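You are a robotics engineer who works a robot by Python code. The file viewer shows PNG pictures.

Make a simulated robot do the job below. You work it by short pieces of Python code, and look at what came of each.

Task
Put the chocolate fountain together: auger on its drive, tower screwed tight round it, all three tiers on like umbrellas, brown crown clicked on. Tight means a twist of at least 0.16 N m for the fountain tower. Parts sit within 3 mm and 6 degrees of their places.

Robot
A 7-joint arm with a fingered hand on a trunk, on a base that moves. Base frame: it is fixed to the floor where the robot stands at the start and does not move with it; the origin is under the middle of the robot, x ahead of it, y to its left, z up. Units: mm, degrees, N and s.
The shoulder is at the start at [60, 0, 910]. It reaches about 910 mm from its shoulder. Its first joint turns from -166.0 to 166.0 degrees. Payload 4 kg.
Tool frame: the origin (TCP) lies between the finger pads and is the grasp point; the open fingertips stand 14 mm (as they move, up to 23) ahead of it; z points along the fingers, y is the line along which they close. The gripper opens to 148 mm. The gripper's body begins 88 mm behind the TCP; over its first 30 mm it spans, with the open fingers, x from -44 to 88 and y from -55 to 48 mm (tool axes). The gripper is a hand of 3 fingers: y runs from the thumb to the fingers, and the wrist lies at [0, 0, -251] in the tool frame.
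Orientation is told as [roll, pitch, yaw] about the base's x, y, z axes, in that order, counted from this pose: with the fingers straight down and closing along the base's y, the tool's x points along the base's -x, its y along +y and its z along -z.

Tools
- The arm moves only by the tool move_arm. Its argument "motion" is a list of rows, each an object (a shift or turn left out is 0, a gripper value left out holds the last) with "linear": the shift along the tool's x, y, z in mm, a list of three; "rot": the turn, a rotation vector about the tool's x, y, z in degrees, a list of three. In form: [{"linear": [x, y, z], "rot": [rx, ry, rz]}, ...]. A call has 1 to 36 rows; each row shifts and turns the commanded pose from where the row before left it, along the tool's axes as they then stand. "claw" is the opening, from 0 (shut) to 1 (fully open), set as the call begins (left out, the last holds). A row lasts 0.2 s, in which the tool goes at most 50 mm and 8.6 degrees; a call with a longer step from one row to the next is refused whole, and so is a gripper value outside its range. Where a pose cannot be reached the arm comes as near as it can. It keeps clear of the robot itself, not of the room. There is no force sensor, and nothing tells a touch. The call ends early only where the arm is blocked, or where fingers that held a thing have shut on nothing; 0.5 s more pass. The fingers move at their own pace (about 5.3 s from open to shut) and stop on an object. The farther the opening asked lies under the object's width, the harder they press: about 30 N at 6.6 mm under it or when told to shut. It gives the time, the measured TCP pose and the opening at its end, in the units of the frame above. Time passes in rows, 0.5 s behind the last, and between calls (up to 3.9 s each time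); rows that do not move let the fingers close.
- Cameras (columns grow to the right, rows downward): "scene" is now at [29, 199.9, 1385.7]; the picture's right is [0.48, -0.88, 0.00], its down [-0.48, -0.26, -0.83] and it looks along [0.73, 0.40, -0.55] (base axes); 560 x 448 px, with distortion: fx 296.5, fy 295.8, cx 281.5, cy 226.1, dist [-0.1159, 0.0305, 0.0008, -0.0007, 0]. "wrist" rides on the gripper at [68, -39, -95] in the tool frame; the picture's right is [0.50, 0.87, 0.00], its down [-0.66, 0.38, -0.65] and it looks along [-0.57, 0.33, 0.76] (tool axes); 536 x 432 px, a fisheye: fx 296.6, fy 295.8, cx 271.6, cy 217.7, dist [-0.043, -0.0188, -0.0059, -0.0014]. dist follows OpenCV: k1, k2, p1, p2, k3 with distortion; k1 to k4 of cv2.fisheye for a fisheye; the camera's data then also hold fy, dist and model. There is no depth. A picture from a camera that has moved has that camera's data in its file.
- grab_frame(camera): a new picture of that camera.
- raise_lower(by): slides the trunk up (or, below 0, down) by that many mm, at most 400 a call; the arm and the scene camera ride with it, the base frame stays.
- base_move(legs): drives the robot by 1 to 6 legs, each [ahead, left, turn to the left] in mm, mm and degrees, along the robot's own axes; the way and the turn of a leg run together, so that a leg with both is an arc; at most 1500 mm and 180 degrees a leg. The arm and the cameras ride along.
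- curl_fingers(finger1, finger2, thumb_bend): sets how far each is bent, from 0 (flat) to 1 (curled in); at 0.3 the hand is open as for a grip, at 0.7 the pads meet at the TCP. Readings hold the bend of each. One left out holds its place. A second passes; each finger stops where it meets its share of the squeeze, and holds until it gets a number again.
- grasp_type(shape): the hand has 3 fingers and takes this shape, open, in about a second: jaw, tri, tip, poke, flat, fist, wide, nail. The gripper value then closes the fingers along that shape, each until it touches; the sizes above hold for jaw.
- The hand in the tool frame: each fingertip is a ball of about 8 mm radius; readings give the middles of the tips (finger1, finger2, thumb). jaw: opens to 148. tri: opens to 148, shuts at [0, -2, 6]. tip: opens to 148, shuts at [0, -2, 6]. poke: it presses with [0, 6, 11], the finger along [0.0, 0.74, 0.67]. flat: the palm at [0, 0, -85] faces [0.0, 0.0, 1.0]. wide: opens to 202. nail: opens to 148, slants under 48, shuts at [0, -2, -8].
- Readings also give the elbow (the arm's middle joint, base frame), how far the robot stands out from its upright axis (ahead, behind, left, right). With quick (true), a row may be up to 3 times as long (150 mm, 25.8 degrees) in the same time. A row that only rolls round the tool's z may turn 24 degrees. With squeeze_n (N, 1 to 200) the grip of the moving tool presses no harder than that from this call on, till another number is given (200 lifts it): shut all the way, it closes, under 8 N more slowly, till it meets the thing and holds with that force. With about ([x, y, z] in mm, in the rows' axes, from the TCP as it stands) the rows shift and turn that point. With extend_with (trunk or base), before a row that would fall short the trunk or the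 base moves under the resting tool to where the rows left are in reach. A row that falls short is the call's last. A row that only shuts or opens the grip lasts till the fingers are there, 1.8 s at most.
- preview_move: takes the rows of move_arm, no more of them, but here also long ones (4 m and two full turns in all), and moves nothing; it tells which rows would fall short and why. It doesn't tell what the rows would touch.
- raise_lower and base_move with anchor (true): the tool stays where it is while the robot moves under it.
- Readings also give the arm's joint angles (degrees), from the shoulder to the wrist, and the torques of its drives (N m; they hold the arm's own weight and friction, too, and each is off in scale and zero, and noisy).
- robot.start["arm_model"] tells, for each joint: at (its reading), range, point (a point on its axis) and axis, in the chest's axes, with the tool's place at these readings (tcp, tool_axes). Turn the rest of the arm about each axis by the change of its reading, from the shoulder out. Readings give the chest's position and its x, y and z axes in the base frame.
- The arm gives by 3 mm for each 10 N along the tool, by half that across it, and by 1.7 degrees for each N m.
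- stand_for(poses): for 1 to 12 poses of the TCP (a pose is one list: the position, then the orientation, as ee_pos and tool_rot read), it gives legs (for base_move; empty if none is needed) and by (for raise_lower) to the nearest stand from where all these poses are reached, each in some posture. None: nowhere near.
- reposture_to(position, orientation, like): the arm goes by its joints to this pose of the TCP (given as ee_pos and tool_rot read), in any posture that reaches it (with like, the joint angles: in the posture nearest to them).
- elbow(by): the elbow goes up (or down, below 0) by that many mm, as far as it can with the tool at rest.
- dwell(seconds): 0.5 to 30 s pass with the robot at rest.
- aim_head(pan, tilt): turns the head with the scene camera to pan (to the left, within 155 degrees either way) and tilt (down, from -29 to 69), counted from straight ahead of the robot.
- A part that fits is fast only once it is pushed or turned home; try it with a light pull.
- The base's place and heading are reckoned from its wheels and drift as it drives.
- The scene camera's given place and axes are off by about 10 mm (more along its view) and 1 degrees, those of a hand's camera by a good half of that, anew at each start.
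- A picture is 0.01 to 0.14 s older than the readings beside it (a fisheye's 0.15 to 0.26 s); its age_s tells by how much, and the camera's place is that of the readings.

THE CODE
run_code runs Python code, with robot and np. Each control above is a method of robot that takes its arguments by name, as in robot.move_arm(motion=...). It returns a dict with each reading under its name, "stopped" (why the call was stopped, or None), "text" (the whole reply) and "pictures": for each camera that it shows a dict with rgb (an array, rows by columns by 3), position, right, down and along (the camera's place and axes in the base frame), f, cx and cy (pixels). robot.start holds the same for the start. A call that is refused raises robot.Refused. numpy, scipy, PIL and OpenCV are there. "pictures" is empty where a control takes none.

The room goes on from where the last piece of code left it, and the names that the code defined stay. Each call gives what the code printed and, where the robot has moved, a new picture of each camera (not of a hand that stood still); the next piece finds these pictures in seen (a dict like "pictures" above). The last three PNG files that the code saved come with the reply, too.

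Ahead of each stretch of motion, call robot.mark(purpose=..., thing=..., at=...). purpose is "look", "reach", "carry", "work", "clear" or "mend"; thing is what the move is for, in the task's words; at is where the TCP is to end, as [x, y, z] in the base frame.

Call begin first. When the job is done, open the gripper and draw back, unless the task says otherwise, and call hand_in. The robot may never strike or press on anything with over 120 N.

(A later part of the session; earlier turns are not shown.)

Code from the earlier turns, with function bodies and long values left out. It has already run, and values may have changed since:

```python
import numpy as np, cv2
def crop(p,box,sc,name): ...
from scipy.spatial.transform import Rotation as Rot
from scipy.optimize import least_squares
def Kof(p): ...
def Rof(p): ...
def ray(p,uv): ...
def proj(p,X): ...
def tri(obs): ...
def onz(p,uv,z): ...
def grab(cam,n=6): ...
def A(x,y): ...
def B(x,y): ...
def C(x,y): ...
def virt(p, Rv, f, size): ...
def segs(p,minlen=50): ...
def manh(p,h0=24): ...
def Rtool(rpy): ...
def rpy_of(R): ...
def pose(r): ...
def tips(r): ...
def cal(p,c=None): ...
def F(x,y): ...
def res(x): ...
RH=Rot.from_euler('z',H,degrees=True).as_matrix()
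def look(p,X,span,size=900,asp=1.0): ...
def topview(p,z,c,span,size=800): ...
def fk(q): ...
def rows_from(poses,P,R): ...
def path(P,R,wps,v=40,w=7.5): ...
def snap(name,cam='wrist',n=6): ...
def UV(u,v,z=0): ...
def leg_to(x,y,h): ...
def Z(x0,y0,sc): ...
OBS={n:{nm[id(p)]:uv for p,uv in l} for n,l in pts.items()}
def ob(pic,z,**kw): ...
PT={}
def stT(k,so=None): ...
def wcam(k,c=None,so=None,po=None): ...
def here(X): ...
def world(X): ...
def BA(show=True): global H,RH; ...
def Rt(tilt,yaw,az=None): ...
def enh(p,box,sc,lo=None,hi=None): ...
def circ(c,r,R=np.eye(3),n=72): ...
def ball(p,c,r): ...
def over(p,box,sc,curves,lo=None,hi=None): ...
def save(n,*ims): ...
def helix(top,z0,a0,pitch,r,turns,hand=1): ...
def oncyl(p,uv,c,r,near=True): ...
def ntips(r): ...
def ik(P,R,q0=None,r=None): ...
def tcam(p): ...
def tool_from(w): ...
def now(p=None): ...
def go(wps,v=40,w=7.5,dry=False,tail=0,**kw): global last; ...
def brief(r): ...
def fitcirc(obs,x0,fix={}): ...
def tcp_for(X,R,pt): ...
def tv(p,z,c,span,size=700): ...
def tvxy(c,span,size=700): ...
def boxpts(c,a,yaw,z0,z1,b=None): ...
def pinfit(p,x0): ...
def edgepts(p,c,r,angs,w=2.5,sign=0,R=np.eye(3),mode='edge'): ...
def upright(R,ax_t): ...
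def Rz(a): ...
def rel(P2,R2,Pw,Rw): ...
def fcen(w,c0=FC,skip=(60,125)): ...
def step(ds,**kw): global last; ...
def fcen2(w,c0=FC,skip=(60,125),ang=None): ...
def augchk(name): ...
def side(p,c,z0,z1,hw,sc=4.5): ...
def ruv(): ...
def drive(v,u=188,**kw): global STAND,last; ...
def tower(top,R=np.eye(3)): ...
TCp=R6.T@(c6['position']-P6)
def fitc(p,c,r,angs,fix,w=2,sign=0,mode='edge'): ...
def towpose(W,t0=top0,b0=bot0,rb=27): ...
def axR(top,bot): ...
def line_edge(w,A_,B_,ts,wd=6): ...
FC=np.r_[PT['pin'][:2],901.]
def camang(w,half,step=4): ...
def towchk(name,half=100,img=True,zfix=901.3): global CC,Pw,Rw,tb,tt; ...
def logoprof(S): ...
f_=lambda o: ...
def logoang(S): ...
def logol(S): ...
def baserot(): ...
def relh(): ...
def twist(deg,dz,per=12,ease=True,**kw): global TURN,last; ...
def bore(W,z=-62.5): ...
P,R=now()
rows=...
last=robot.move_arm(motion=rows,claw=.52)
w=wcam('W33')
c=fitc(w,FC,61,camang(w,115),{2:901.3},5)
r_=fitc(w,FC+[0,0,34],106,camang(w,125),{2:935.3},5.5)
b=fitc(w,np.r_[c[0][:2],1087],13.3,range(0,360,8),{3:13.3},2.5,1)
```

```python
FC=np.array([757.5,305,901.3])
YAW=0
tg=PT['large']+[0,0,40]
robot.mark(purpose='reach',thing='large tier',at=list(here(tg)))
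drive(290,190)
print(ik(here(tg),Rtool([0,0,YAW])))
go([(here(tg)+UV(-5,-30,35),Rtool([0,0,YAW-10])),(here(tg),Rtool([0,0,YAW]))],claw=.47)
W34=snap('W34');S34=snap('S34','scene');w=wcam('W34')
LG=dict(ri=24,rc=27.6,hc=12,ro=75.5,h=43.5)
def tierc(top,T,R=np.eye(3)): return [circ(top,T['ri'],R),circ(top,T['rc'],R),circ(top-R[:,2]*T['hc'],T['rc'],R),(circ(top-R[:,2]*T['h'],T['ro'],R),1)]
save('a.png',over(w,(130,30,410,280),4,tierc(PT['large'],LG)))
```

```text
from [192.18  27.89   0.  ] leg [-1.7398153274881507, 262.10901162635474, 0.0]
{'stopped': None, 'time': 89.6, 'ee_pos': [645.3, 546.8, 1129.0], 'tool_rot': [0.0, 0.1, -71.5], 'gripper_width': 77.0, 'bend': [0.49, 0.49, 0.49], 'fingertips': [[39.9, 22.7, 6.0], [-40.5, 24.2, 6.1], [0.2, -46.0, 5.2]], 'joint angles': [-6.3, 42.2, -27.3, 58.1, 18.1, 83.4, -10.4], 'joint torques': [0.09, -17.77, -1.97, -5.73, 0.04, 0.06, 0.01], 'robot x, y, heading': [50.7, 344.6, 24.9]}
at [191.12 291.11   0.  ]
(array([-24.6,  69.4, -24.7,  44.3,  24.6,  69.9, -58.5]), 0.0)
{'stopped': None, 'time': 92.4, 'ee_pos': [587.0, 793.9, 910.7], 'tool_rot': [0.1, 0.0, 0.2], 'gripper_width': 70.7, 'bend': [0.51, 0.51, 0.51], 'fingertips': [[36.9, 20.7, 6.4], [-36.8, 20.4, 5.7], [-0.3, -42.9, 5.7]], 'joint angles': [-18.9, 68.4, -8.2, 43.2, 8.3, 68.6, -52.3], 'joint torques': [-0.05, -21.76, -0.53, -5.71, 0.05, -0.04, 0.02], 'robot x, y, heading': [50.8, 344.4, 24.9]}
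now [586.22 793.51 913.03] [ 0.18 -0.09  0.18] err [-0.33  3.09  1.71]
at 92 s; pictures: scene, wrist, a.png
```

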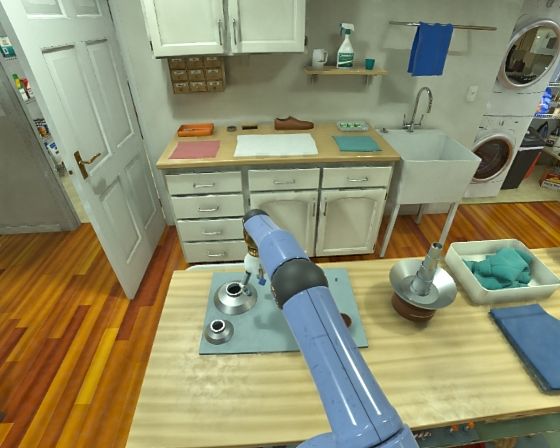

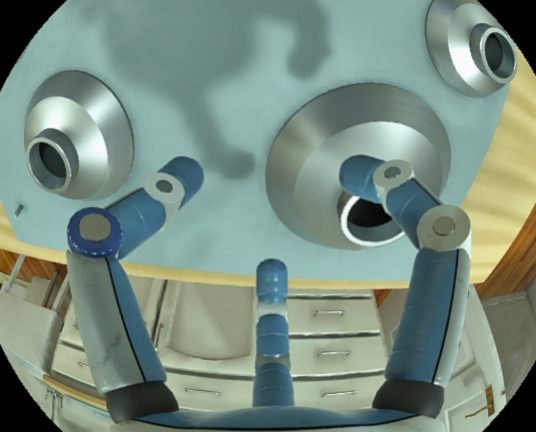

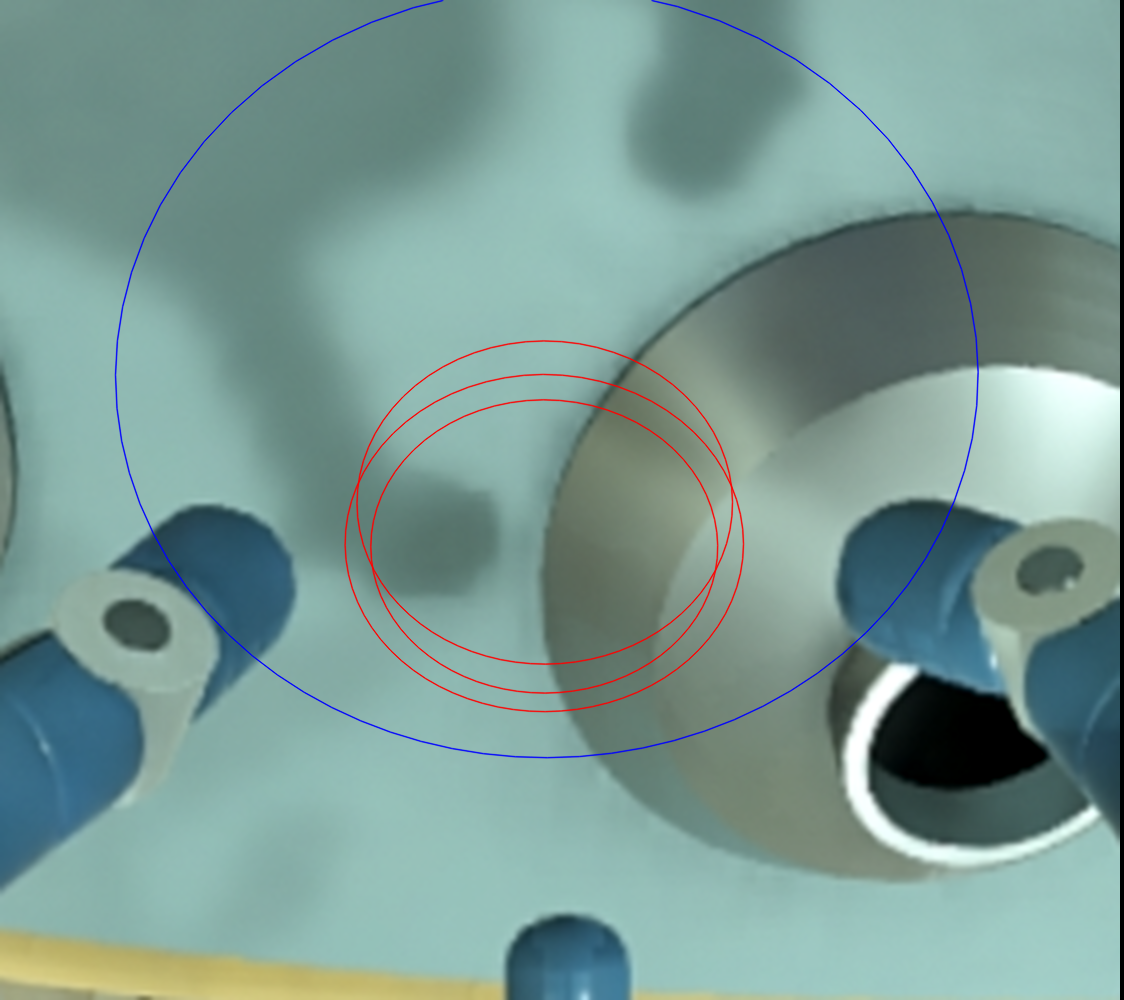

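```python
s34=wcam('S34')
mat=np.array([PT[n] for n in('matfr','matbr','matbl','matfl','matfr')])
cur=[mat,circ(PT['large'],27),circ(PT['mid'],24),circ(PT['small'],20),circ(FC+[0,0,34],106)]
save('a.png',over(s34,(160,230,480,380),5,cur,0,255))
save('b.png',over(w,(0,0,536,432),2.5,cur[1:4],0,255))
```

```text
at 92 s; pictures: a.png, b.png
```

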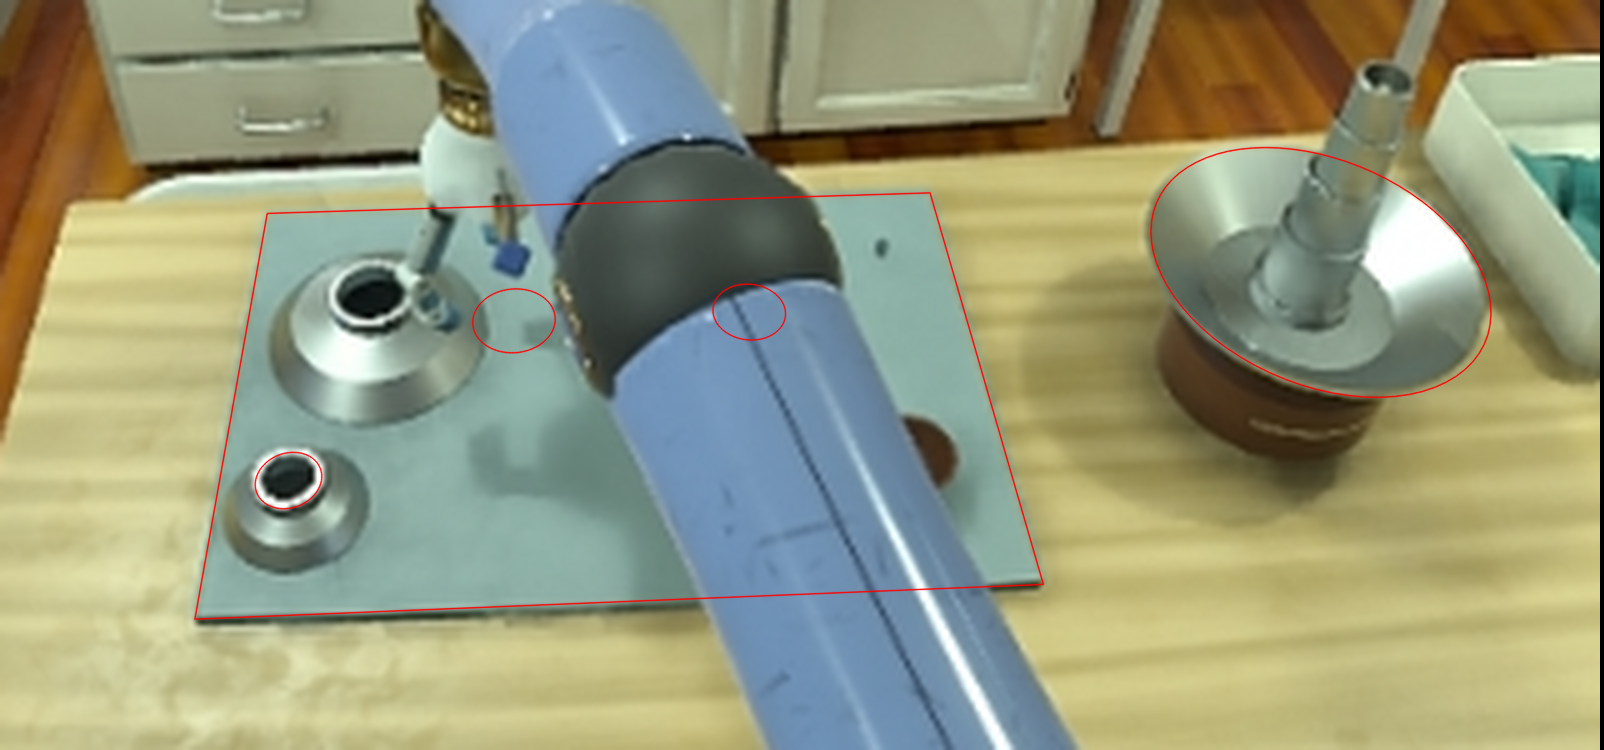

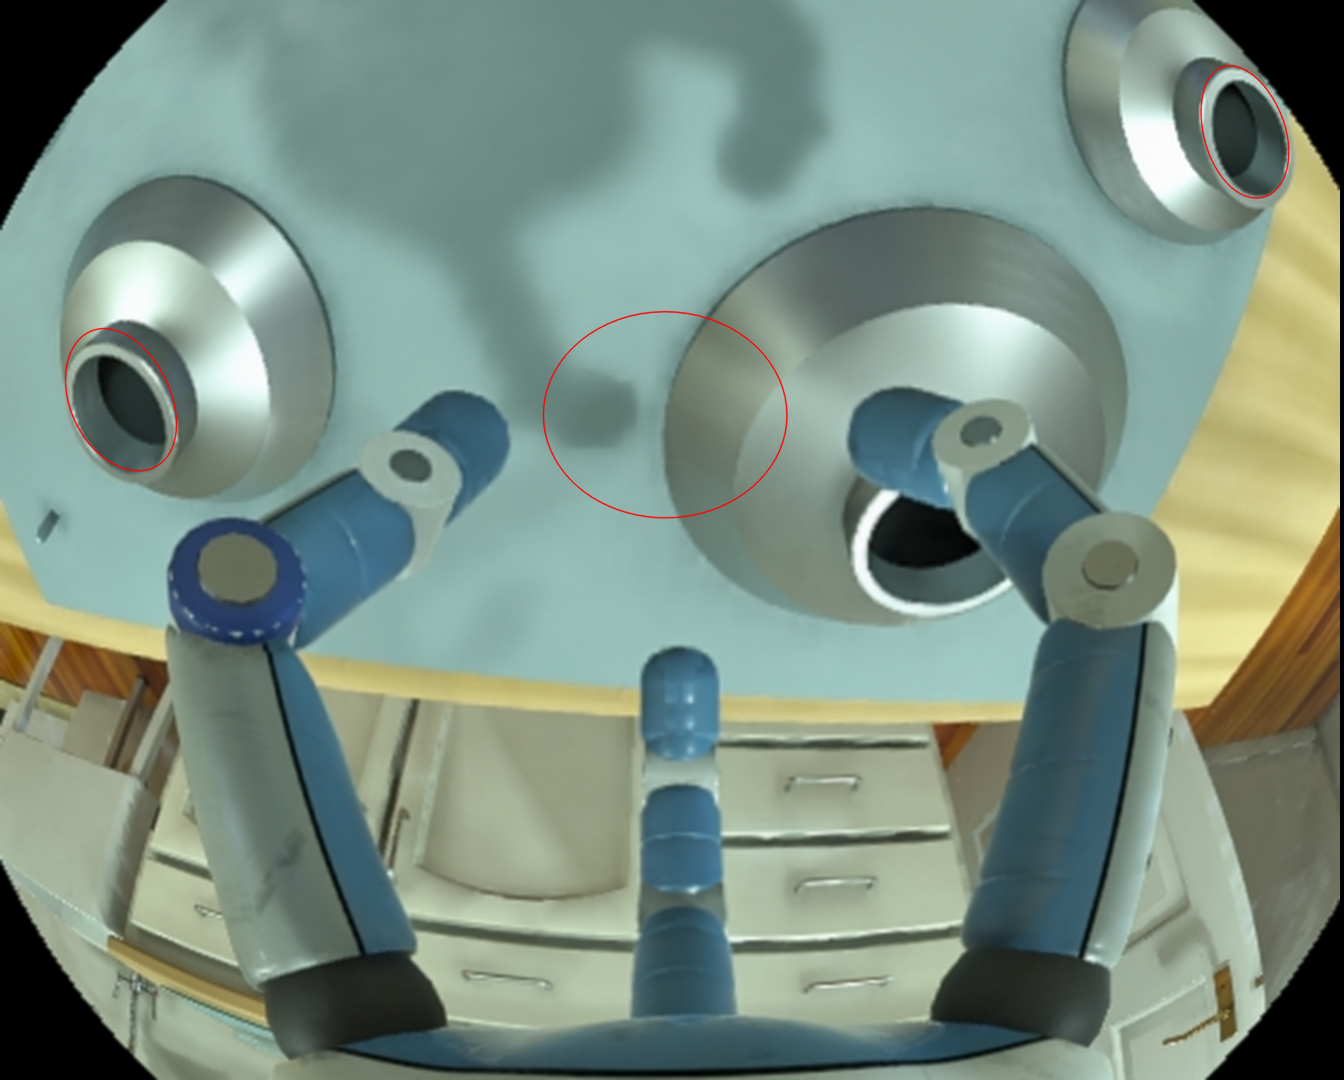

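```python
c0=onz(s34,Z(160,230,5)(371,294),871.3);print(c0,c0@RH)
a=fitc(w,c0,24,range(-60,50,5),{2:871.3,3:24},4,1);b=fitc(w,np.r_[a[0][:2],828],75.5,list(range(150,215,4))+list(range(215,350,4)),{2:828},5);print(a,b)
LN=np.r_[b[0][:2],871.3];print(LN@RH)
S=grab('scene',3);print(np.abs(S['rgb'].astype(float)-S34['rgb'])[275:320,205:265].mean())
for v in(290,400,440,480):
    r2=dict(last);r2['chest position']=np.array(last['chest position'])+UV(0,v-291);print(v,ik(here(LN)+[0,0,2],Rtool([0,0,0]),r=r2),ik(here(LN)+[0,0,40],Rtool([0,0,0]),r=r2))
```

```text
[573.8  887.87 871.3 ] [893.56 564.89 871.3 ]
(array([576.09, 884.08, 871.3 ,  24.  ]), 2.15) (array([573.86, 877.28, 828.  ,  71.42]), 2.45)
[889.18 555.25 871.3 ]
0.4372839506172839
290 (array([-22.1,  86.4,  -0.7,  12.6,   0.7,  78.5, -43. ]), 20.4) (array([-22.2,  83.2,  -1. ,  12.6,   1. ,  81.7, -43. ]), 19.9)
400 (array([-15.2,  78.3,  -8.2,  29.5,   8.4,  72.4, -54. ]), 0.0) (array([-15.2,  74.7,  -8.2,  30.3,   8.2,  75.4, -54. ]), 0.0)
440 (array([-12.3,  74.6,  -8.2,  37.2,   8.5,  68.5, -58. ]), 0.0) (array([-12.3,  71. ,  -8.2,  37.8,   8.2,  71.6, -58. ]), 0.0)
480 (array([ -9. ,  72.6,  -8.2,  41.5,   8.5,  66.4, -61.9]), 0.0) (array([ -9.1,  69. ,  -8.2,  41.9,   8.2,  69.5, -61.8]), 0.0)
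at 92 s; pictures: none, as the robot has not moved
```

```python
b=fitcirc([(w,[F(*p) for p in[(664,430),(720,305),(930,206),(1070,270),(1128,390),(720,555),(880,625)]])],[574,885,828,75],{2:828});print(b)
LN=np.r_[b[0][:2],871.3];print(LN@RH)
OBS['large0']=OBS.pop('large');PT['large0']=PT.pop('large')
robot.mark(purpose='reach',thing='large tier',at=list(here(LN)+[0,0,32]))
drive(425,191)
go([(here(LN)+[0,0,32],Rtool([0,0,0]))],v=20)
W35=snap('W35');S35=snap('S35','scene');w=wcam('W35')
save('a.png',over(w,(130,10,410,280),4,tierc(LN,LG)))
```

```text
(array([579.62, 873.58, 828.  ,  77.54]), 2.04)
[892.84 549.48 871.3 ]
from [191.13 290.89   0.  ] leg [-0.14033851050589657, 134.10877856218798, 0.0]
{'stopped': None, 'time': 94.0, 'ee_pos': [533.8, 911.2, 910.8], 'tool_rot': [0.2, 0.0, 0.1], 'gripper_width': 70.7, 'bend': [0.51, 0.51, 0.51], 'fingertips': [[36.9, 20.7, 6.4], [-36.8, 20.4, 5.7], [-0.3, -42.9, 5.7]], 'joint angles': [-18.8, 68.4, -8.2, 43.2, 8.3, 68.6, -52.3], 'joint torques': [-0.16, -22.2, -0.69, -5.5, 0.08, -0.05, -0.06], 'robot x, y, heading': [-0.7, 466.7, 24.8]}
at [195.92 423.51   0.  ]
{'stopped': None, 'time': 95.4, 'ee_pos': [578.0, 873.5, 901.5], 'tool_rot': [0.2, 0.1, 0.2], 'gripper_width': 70.7, 'bend': [0.51, 0.51, 0.51], 'fingertips': [[36.9, 20.7, 6.4], [-36.8, 20.4, 5.7], [-0.3, -42.9, 5.7]], 'joint angles': [-13.0, 73.5, -7.7, 34.3, 8.0, 72.3, -56.8], 'joint torques': [-0.27, -22.44, -0.89, -5.99, -0.07, -0.01, 0.04], 'robot x, y, heading': [-0.6, 466.5, 24.9]}
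now [577.62 872.49 903.61] [ 0.14 -0.01  0.13] err [-0.74 -1.95  0.31]
at 95 s; pictures: scene, wrist, a.png
```

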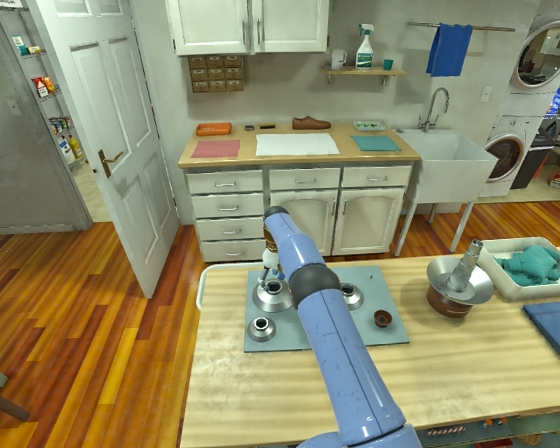

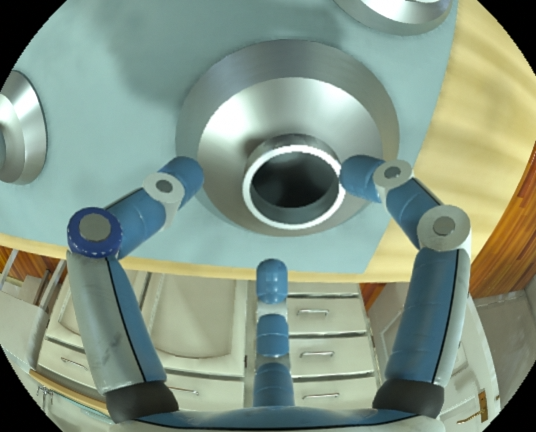

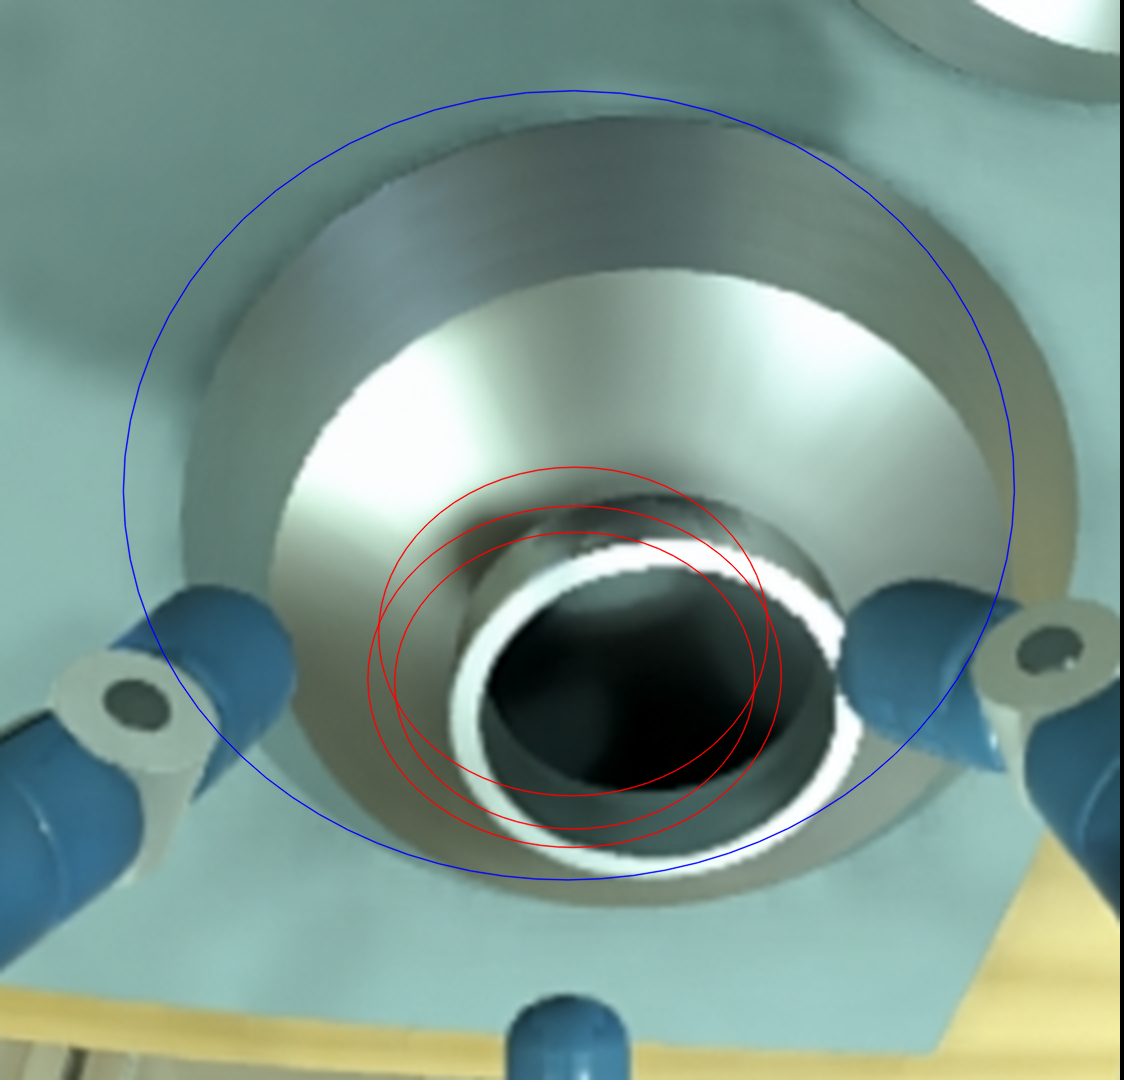

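```python
def alg(p,uvs,z):
    X=np.array([onz(p,u,z) for u in uvs]);m=X.mean(0);Y=(X-m)[:,:2];wt=np.ones(len(Y))
    for i in range(8):
        s_=np.linalg.lstsq(np.c_[2*Y,np.ones(len(Y))]*wt[:,None],(Y**2).sum(1)*wt,rcond=None)[0];r=np.sqrt(s_[2]+s_[:2]@s_[:2]);e=np.linalg.norm(Y-s_[:2],axis=1)-r;wt=1/np.sqrt(1+(e/.3)**2)
    return np.r_[m[:2]+s_[:2],z,r],round(float(np.median(np.abs(e))),2)
def fz(p,c,r,angs,w=2,sign=0,mode='edge'):
    x=np.r_[c[:3],r]
    for i in range(3): x,e=alg(p,edgepts(p,x[:3],x[3],angs,w if i==0 else w*.7,sign,mode=mode),c[2])
    return x,e
zz=Z(130,10,4)
h0=alg(w,[zz(*p) for p in[(482,720),(660,565),(838,710),(660,858)]],871.3)[0]
r0=alg(w,[zz(*p) for p in[(182,520),(640,115),(1079,510),(630,907)]],828)[0]
hh=fz(w,h0,h0[3],range(0,360,6),1.5,1);hc=fz(w,h0,27.7,range(0,360,6),1.5,-1);rr=fz(w,r0,r0[3],range(0,360,6),2);print(hh,hc,rr)
m0=alg(w,[zz(*p) for p in[(272,590),(400,355),(650,268),(900,350),(1008,570)]],846)[0];print(fz(w,m0,m0[3],camang(w,80),2))
print(alg(w,[zz(*p) for p in[(500,715),(560,768),(660,791),(750,765),(800,715)]],857),alg(w,[zz(*p) for p in[(462,620),(540,525),(660,493),(780,535),(835,600)]],859))
print(w['position'],tool_from(w)[0])
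print('mat corner',onz(w,zz(936,1054),827.3),PT['matbl'])
```

```text
(array([578.49, 886.2 , 871.3 ,  24.49]), 0.06) (array([578.42, 886.36, 871.3 ,  28.4 ]), 0.06) (array([579.06, 886.55, 828.  ,  77.62]), 0.2)
(array([579.85, 886.81, 846.  ,  58.86]), 0.2)
(array([577.09, 885.85, 857.  ,  24.68]), 0.11) (array([577.86, 885.53, 859.  ,  28.21]), 0.06)
[ 503.83  826.54 1001.3 ] [578.87 871.63 903.61]
mat corner [ 652.47 1022.    827.3 ] [ 647.79 1020.89  827.36]
at 95 s; pictures: none, as the robot has not moved
```

```python
w4=wcam('W34')
m=fz(w4,alg(w4,[F(*p) for p in[(75,385),(105,355),(168,430),(140,468)]],867.4)[0],20.5,range(0,360,8),1.5,1);s_=fz(w4,alg(w4,[F(*p) for p in[(1212,110),(1235,82),(1286,160),(1262,195)]],861.1)[0],17,range(0,360,8),1.5,1)
print(m,s_,np.linalg.norm((m[0]-s_[0])[:2]),np.linalg.norm((PT['mid']-PT['small'])[:2]))
mr=fz(w4,np.r_[m[0][:2],829],61,range(40,230,5),3);sr=fz(w4,np.r_[s_[0][:2],829],46,range(-80,50,5),3);lr=fz(w4,alg(w4,[F(*p) for p in[(664,430),(720,305),(930,206),(1070,270),(1128,390),(720,555),(880,625)]],829)[0],76.5,range(150,370,5),3);print(mr,sr,lr)
print('W35',fz(w,np.r_[PT['mid'][:2]+[2,-2],829],61,range(60,180,5),5),fz(w,np.r_[PT['small'][:2],829],46,range(-30,70,5),5))
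for k,n,r_ in[('W22','large0',75.5),('W18','mid',61),('W6','mid',61),('W7','mid',61),('W9','mid',61),('W19','small',46),('W20','small',46)]:
    w_=wcam(k);d=w_['position']-PT[n];a=int(np.degrees(np.arctan2(d[1],d[0])));print(k,n,round(w_['position'][2]-829),fz(w_,np.r_[PT[n][:2],829],r_,range(a-110,a+110,4),2.5))
```

```text
(array([657.26, 648.64, 867.4 ,  20.37]), 0.14) (array([432.13, 872.15, 861.1 ,  17.39]), 0.13) 317.23448378221866 312.6302149486401
(array([657.47, 648.86, 829.  ,  61.22]), 0.18) (array([432.66, 870.94, 829.  ,  46.47]), 0.1) (array([579.21, 872.07, 829.  ,  77.29]), 0.19)
W35 (array([662.02, 640.86, 829.  ,  64.71]), 0.34) (array([434.98, 869.69, 829.  ,  44.91]), 0.18)
W22 large0 461 (array([588.86, 789.79, 829.  ,  75.28]), 0.11)
W18 mid 378 (array([652.79, 649.97, 829.  ,  60.56]), 0.24)
W6 mid 322 (array([652.08, 650.41, 829.  ,  60.55]), 0.22)
W7 mid 248 (array([651.14, 649.6 , 829.  ,  60.66]), 0.26)
W9 mid 299 (array([650.21, 650.57, 829.  ,  61.11]), 0.24)
W19 small 328 (array([431.88, 870.02, 829.  ,  45.51]), 0.16)
W20 small 221 (array([430.54, 869.92, 829.  ,  45.85]), 0.15)
at 95 s; pictures: none, as the robot has not moved
```

```python
hh=fz(w,alg(w,[zz(*p) for p in[(482,720),(660,565),(838,710),(660,858)]],873.8)[0],24,range(0,360,6),1.5,1);print(hh)
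LG.update(ri=hh[0][3],rc=27.85,ro=76,h=42.5)
Pw,Rw=tool_from(w);R2=Rtool([0,0,0]);c=hh[0][:3]
wp=[rel(c+[0,0,18],R2,Pw,Rw),rel(c+[0,0,2],R2,Pw,Rw)]
robot.mark(purpose='reach',thing='large tier',at=list(wp[-1][0]))
go(wp,v=9,claw=.46)
W36=snap('W36');t=tcam(W36)
def hole(W,T,z=2,angs=range(0,360,6),c=(0,0)):
    t=tcam(W);x=np.r_[c[0],c[1],z]
    for i in range(4):
        e=edgepts(t,x,T['ri'],angs,2.2 if i<2 else 1.2,1)
        for j in range(3):
            a,er=alg(t,e,x[2]);x=TCp+(a[:3]-TCp)*T['ri']/a[3]
    return x,er
h=hole(W36,LG);print(h)
Rd=np.diag([1.,-1,-1])
save('a.png',over(t,(110,10,430,310),3.5,tierc(h[0],LG,Rd)))
```

```text
(array([577.06, 885.05, 873.8 ,  24.02]), 0.06)
{'stopped': None, 'time': 97.0, 'ee_pos': [576.6, 888.7, 874.3], 'tool_rot': [-0.2, -0.2, 0.3], 'gripper_width': 68.0, 'bend': [0.52, 0.52, 0.51], 'fingertips': [[36.4, 21.3, 5.7], [-37.1, 21.1, 6.6], [0.0, -41.7, 6.0]], 'joint angles': [-13.5, 81.5, -7.8, 22.8, 7.6, 75.9, -54.6], 'joint torques': [0.22, -23.27, -0.76, -5.9, -0.1, -0.07, 0.03], 'robot x, y, heading': [-0.6, 466.5, 24.9]}
now [577.   886.84 875.99] [-0.27 -0.23  0.23] err [1.21 0.93 0.19]
(array([ 0.84, -1.63,  1.73]), 0.1)
at 97 s; pictures: scene, wrist, a.png
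```

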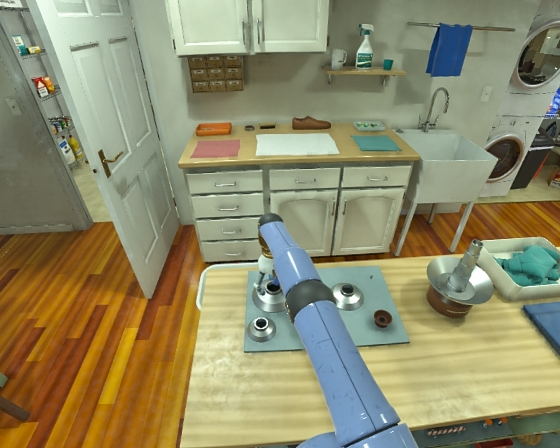

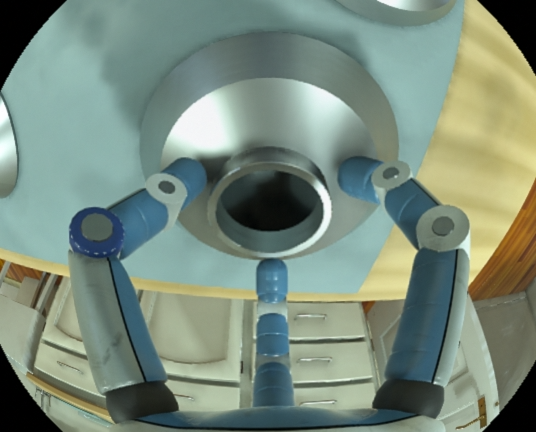

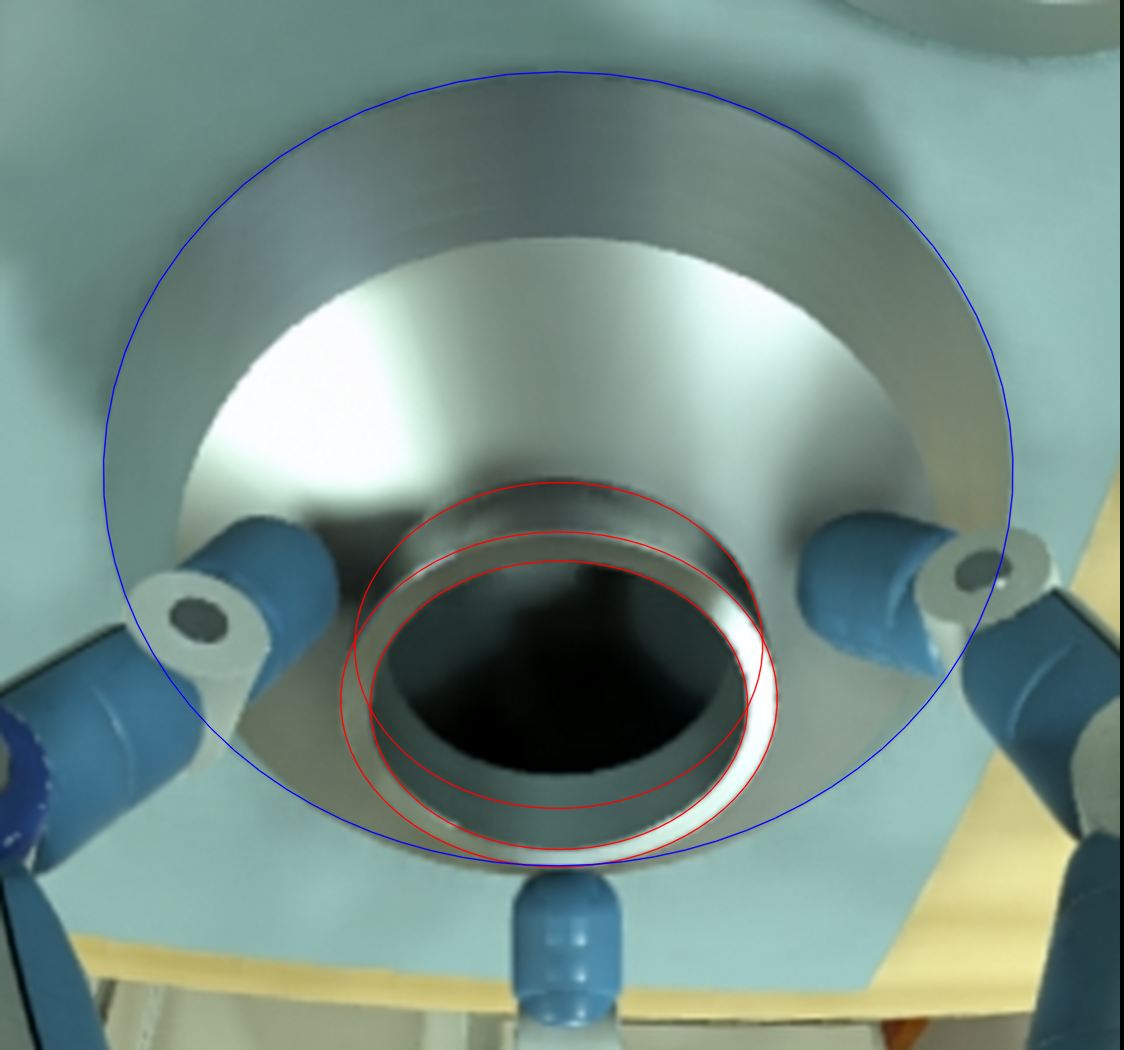

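```python
P,R=now()
step([R@[.6,-1.2,0]]+[[0,0,0]]*2,claw=0,squeeze_n=12)
last=robot.dwell(seconds=.5)
W37=snap('W37');h=hole(W37,LG);print(h,last['gripper_width'],last['fingertips'])
save('a.png',over(tcam(W37),(110,10,430,310),3,tierc(h[0],LG,Rd)))
if 49<last['gripper_width']<58 and h[0][2]<4:
    P,R=now();tg=here(UV(800,440,1100))
    robot.mark(purpose='carry',thing='large tier',at=list(tg))
    go([(P+UV(-2,0,20),R),(P+UV(-20,-10,80),R),(tg,R)],v=25)
    W38=snap('W38');h=hole(W38,LG);print(h)
    save('b.png',over(tcam(W38),(110,10,430,310),3,tierc(h[0],LG,Rd)))
```

```text
{'stopped': None, 'time': 98.0, 'ee_pos': [576.2, 887.3, 874.2], 'tool_rot': [-0.2, -0.2, 0.3], 'gripper_width': 54.4, 'bend': [0.55, 0.57, 0.54], 'fingertips': [[29.7, 18.1, 5.9], [-27.9, 16.2, 5.8], [-0.2, -37.8, 5.5]], 'joint angles': [-13.6, 80.2, -7.7, 25.4, 7.7, 74.6, -54.9], 'joint torques': [0.51, -20.99, -1.0, -5.61, -0.29, 0.07, 0.02], 'robot x, y, heading': [-0.6, 466.5, 24.9]}
(array([-0.5 , -0.07,  2.42]), 0.11) 52.7 [[29.0, 17.7, 4.6], [-27.2, 14.7, 4.5], [0.1, -35.4, 5.9]]
{'stopped': None, 'time': 101.5, 'ee_pos': [542.9, 737.0, 1096.6], 'tool_rot': [-0.2, -0.3, 0.3], 'gripper_width': 52.2, 'bend': [0.57, 0.58, 0.55], 'fingertips': [[29.0, 17.7, 4.6], [-25.5, 15.3, 4.7], [0.1, -35.4, 5.9]], 'joint angles': [-6.5, 36.7, -8.4, 69.8, 4.9, 73.6, -66.7], 'joint torques': [0.6, -17.61, -1.22, -6.58, -0.1, 0.09, -0.01], 'robot x, y, heading': [-0.6, 466.5, 24.9]}
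now [ 540.92  735.88 1098.08] [-0.28 -0.22  0.19] err [ 0.66 -0.16 -1.92]
(array([ 1.43, -2.51, -0.75]), 0.21)
at 102 s; pictures: scene, wrist, a.png, b.png
```

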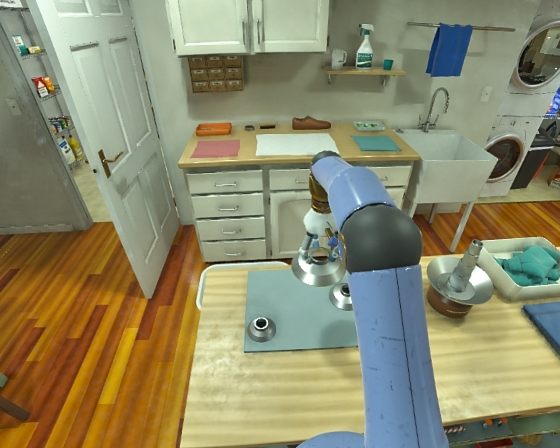

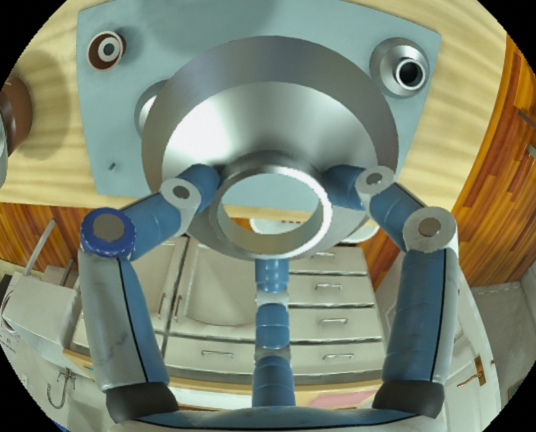

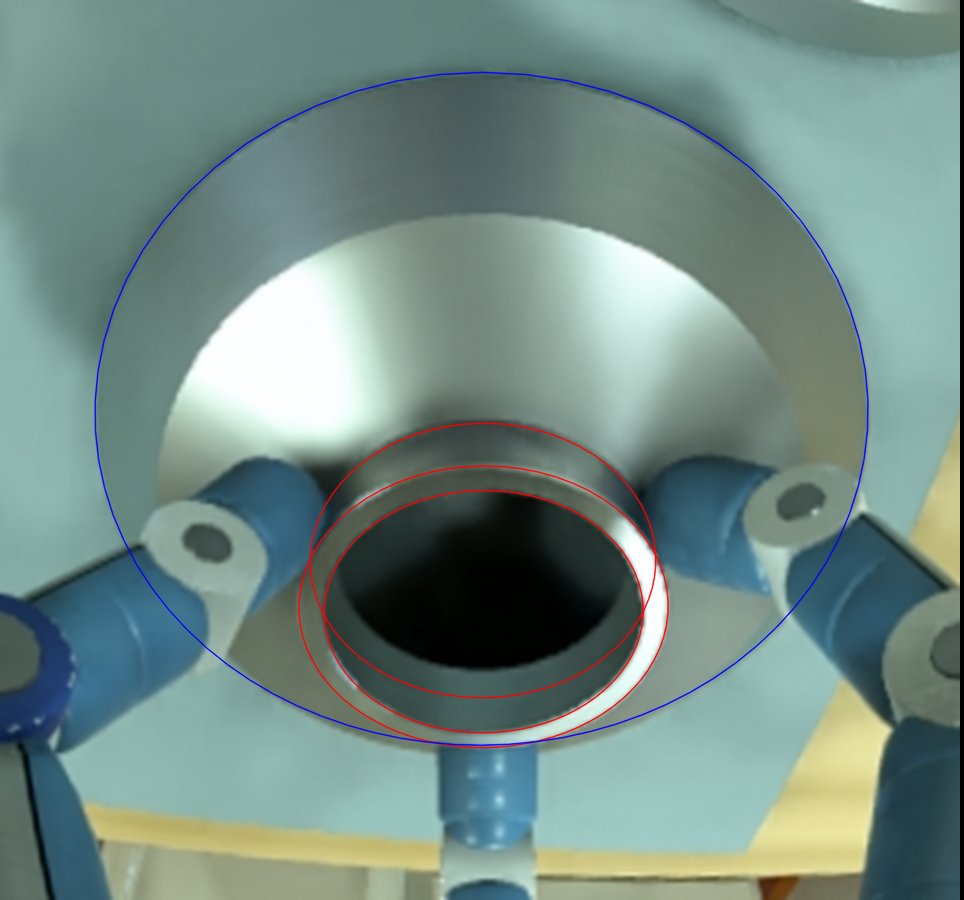

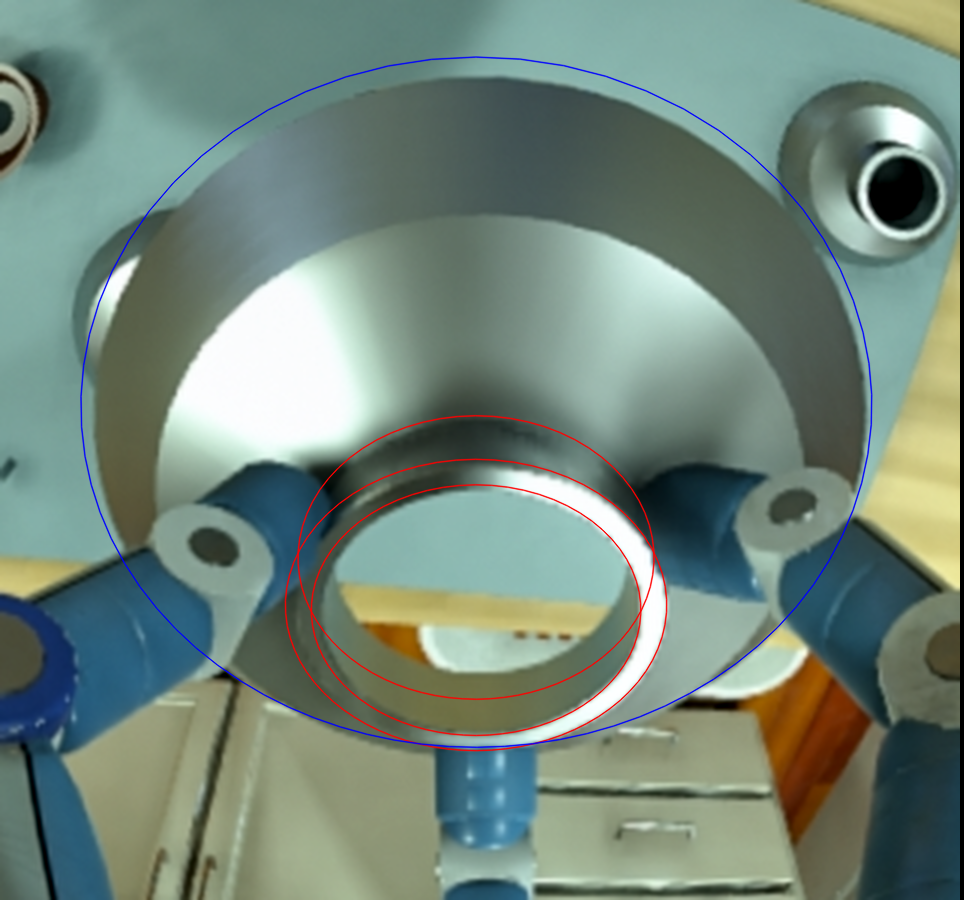

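```python
def mfit(p,model,x0,R0,its=(2.5,1.5,1.2),tw=0.02,zw=0):
    x=np.r_[x0,0,0][:5].astype(float);z0=x[2]
    def RR(x): return Rot.from_rotvec(np.radians([x[3],x[4],0])).as_matrix()@R0
    for wd in its:
        R=RR(x);E=[]
        for m in model:
            d,r,an=m[:3];e=edgepts(p,x[:3]-R[:,2]*d,r,an,wd,m[3] if len(m)>3 else 0,R=R)
            if len(e): E.append((d,r,ray(p,np.array(e))))
        def f(x):
            R=RR(x);n=R[:,2];o=[]
            for d,r,D in E:
                c=x[:3]-n*d;t=((c-p['position'])@n)/(D@n);o.append(np.linalg.norm(p['position']+D*t[:,None]-c,axis=1)-r)
            return np.r_[np.concatenate(o),tw*x[3:5],zw*(x[2]-z0)]
        o=least_squares(f,x,loss='cauchy',f_scale=.25);x=o.x
    return x,RR(x),round(float(np.median(np.abs(o.fun))),2)
NEAR=lambda h,s=4: list(range(30-h,30+h+1,s))
def tiermodel(W,T,rb,db):
    t=tcam(W);h=hole(W,T)[0];M=[(0,T['ri'],range(0,360,6))]
    for d,r,hf in((db,rb,60),(T['h'],T['ro'],70)):
        x=np.r_[h[:2],h[2]+d,r]
        for i in range(3):
            e=edgepts(t,x[:3],x[3],[-a for a in NEAR(hf)],4 if i==0 else 1.5)
            zs=np.arange(x[2]-8,x[2]+8,.1);fs=[alg(t,e,z)[0] for z in zs[[0,-1]]];al=np.linspace(0,1,len(zs))[:,None];fs=fs[0]*(1-al)+fs[1]*al
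            x=fs[np.linalg.norm(fs[:,:2]-h[:2],axis=1).argmin()]
        M.append((x[2]-h[2],x[3],NEAR(hf)));print('ring',x[2]-h[2],x[3],x[:2]-h[:2])
    return M,h
ML,h36=tiermodel(W36,LG,57.5,26)
for W in(W36,W37,W38): print(mfit(tcam(W),ML,[0,0,2],Rd)[::2])
robot.mark(purpose='carry',thing='large tier',at=list(here(FC)+[0,0,240]))
drive(150,191)
tg=here(FC)+UV(0,105,238);print(ik(here(FC)+[0,0,238],R2))
go([(tg,R2)],v=25)
W39=snap('W39');S39=snap('S39','scene');w=wcam('W39')
TT=FC+[0,0,185]
save('a.png',over(w,(0,0,420,320),3.5,tower(TT)+[circ(FC+[0,0,34],106)]))
```

```text
ring 21.9 56.42258869612582 [ 0.01 -0.05]
ring 41.10000000000032 75.33105290224901 [-0.06 -0.04]
(array([ 0.88, -1.62,  1.7 ,  0.12, -0.11]), 0.1)
(array([-0.41, -0.16,  2.34, -0.21,  0.05]), 0.1)
(array([-0.52, -0.38,  2.19, -0.11, -0.33]), 0.1)
from [195.93 423.28   0.  ] leg [-4.903834826894733, -273.2825354352366, 0.0]
{'stopped': None, 'time': 103.9, 'ee_pos': [652.5, 487.3, 1095.0], 'tool_rot': [-0.3, -0.2, 0.4], 'gripper_width': 52.2, 'bend': [0.56, 0.58, 0.55], 'fingertips': [[29.0, 17.7, 4.6], [-25.5, 15.3, 4.7], [0.1, -35.4, 5.9]], 'joint angles': [-6.5, 36.8, -8.4, 69.7, 4.9, 73.7, -66.7], 'joint torques': [0.02, -17.9, -0.81, -6.27, 0.0, -0.01, 0.03], 'robot x, y, heading': [104.8, 212.5, 25.1]}
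at [184.56 148.52   0.  ]
(array([ 15.8,  48.8,  -8.4,  40.4,   6.3,  91. , -86. ]), 0.0)
{'stopped': None, 'time': 105.7, 'ee_pos': [712.1, 403.0, 1135.4], 'tool_rot': [0.3, 0.1, 0.0], 'gripper_width': 52.2, 'bend': [0.56, 0.58, 0.55], 'fingertips': [[29.0, 17.7, 4.6], [-25.5, 15.3, 4.7], [0.2, -33.6, 6.2]], 'joint angles': [4.9, 41.4, -8.5, 54.5, 6.0, 84.4, -76.6], 'joint torques': [0.21, -18.34, -0.99, -6.74, -0.12, 0.08, 0.04], 'robot x, y, heading': [104.6, 212.9, 25.1]}
now [ 711.79  400.91 1138.9 ] [ 0.28  0.08 -0.04] err [-1.15 -0.49 -0.4 ]
at 106 s; pictures: scene, wrist, a.png
```

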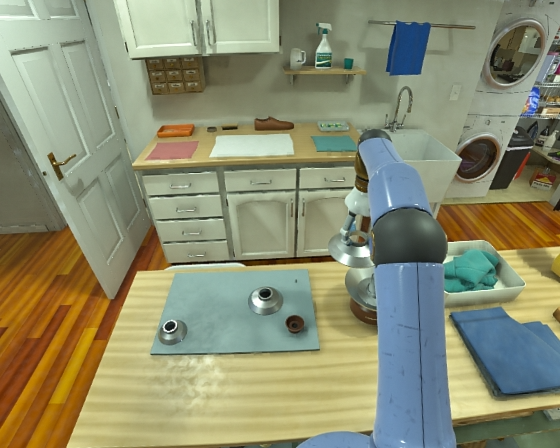

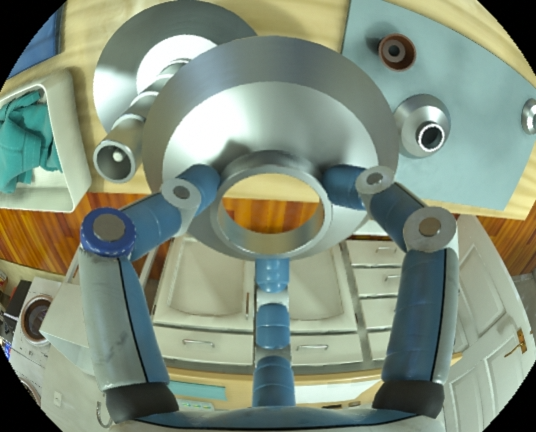

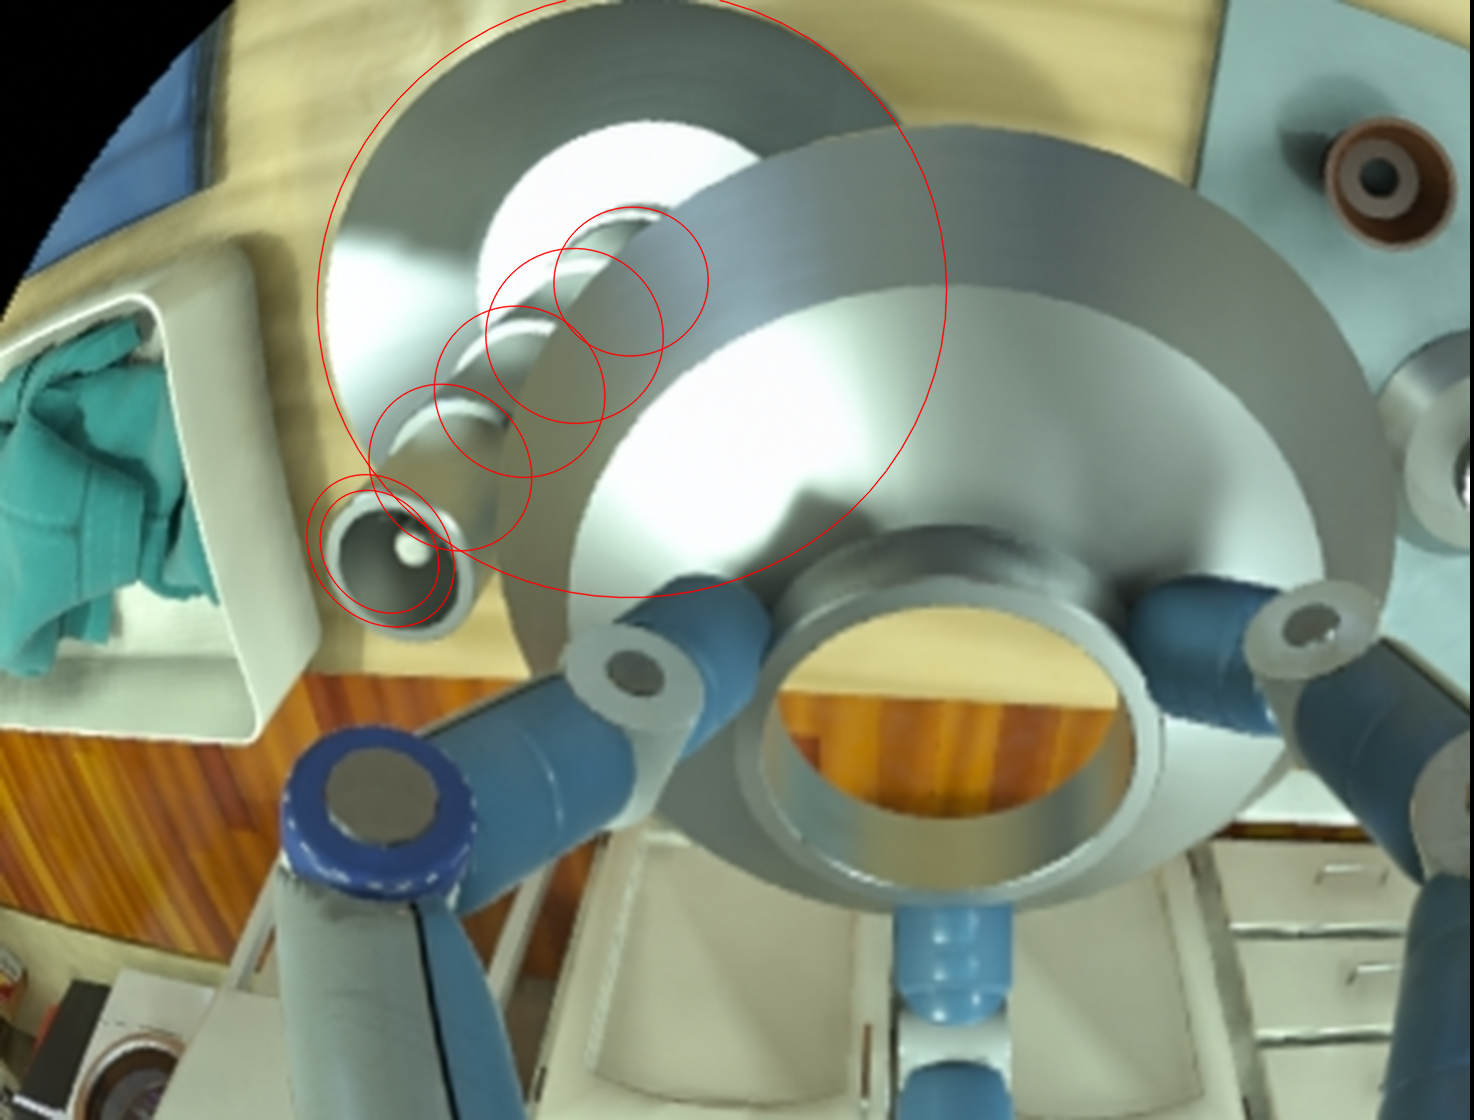

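```python
def rfit(p,c,r,angs=range(0,360,8),sign=1,wd=(2,1.2,1.2)):
    x=np.array(c[:3],float)
    for w_ in wd:
        e=edgepts(p,x,r,angs,w_,sign)
        for j in range(3):
            a,er=alg(p,e,x[2]);x=p['position']+(a[:3]-p['position'])*r/a[3]
    return x,er
c0=onz(w,Z(0,0,3.5)(398,568),1086.5);bo=fz(w,c0,13.3,range(0,360,8),1.5,1);print(bo,rfit(w,c0,13.3),fz(w,np.r_[c0[:2],935.3],106,range(180,330,4),4))
TT=bo[0][:3];Pw,Rw=tool_from(w);ht=mfit(tcam(W39),ML,[0,0,2],Rd)[0];print(ht)
R2=Rtool([0,0,0])
wp=[rel(tcp_for(TT+[0,0,z]+UV(0,v),R2,ht[:3]),R2,Pw,Rw) for v,z in((35,52),(0,34),(0,10))]
robot.mark(purpose='carry',thing='large tier',at=list(here(TT)+[0,0,-81]))
go(wp,v=15)
W40=snap('W40');t=tcam(W40);w=wcam('W40');Pw,Rw=tool_from(w);tp=(TT-Pw)@Rw;print(tp)
save('a.png',over(t,(190,130,360,280),6,[circ(tp,13.3),circ(tp,16.5)]+tierc(ht[:3],LG,Rd)[:1]))
```

```text
(array([ 759.37,  309.92, 1086.5 ,   13.33]), 0.05) (array([ 759.05,  310.04, 1086.9 ]), 0.09) (array([759.4 , 310.5 , 935.3 , 106.66]), 0.11)
[-0.54 -0.14  2.54  0.03 -0.01]
{'stopped': None, 'time': 108.1, 'ee_pos': [757.4, 311.9, 1095.5], 'tool_rot': [0.0, -0.1, 0.0], 'gripper_width': 52.2, 'bend': [0.56, 0.58, 0.55], 'fingertips': [[29.0, 17.7, 4.6], [-25.5, 15.3, 4.7], [0.2, -33.6, 6.2]], 'joint angles': [15.0, 48.8, -8.2, 48.0, 6.1, 83.3, -85.8], 'joint torques': [-0.12, -20.57, -0.93, -6.19, -0.08, -0.01, 0.06], 'robot x, y, heading': [104.6, 212.9, 25.1]}
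now [ 758.06  310.14 1099.29] [-0.13 -0.06  0.04] err [-0.29 -1.03  0.25]
[-0.82  0.92 12.78]
at 108 s; pictures: scene, wrist, a.png
```

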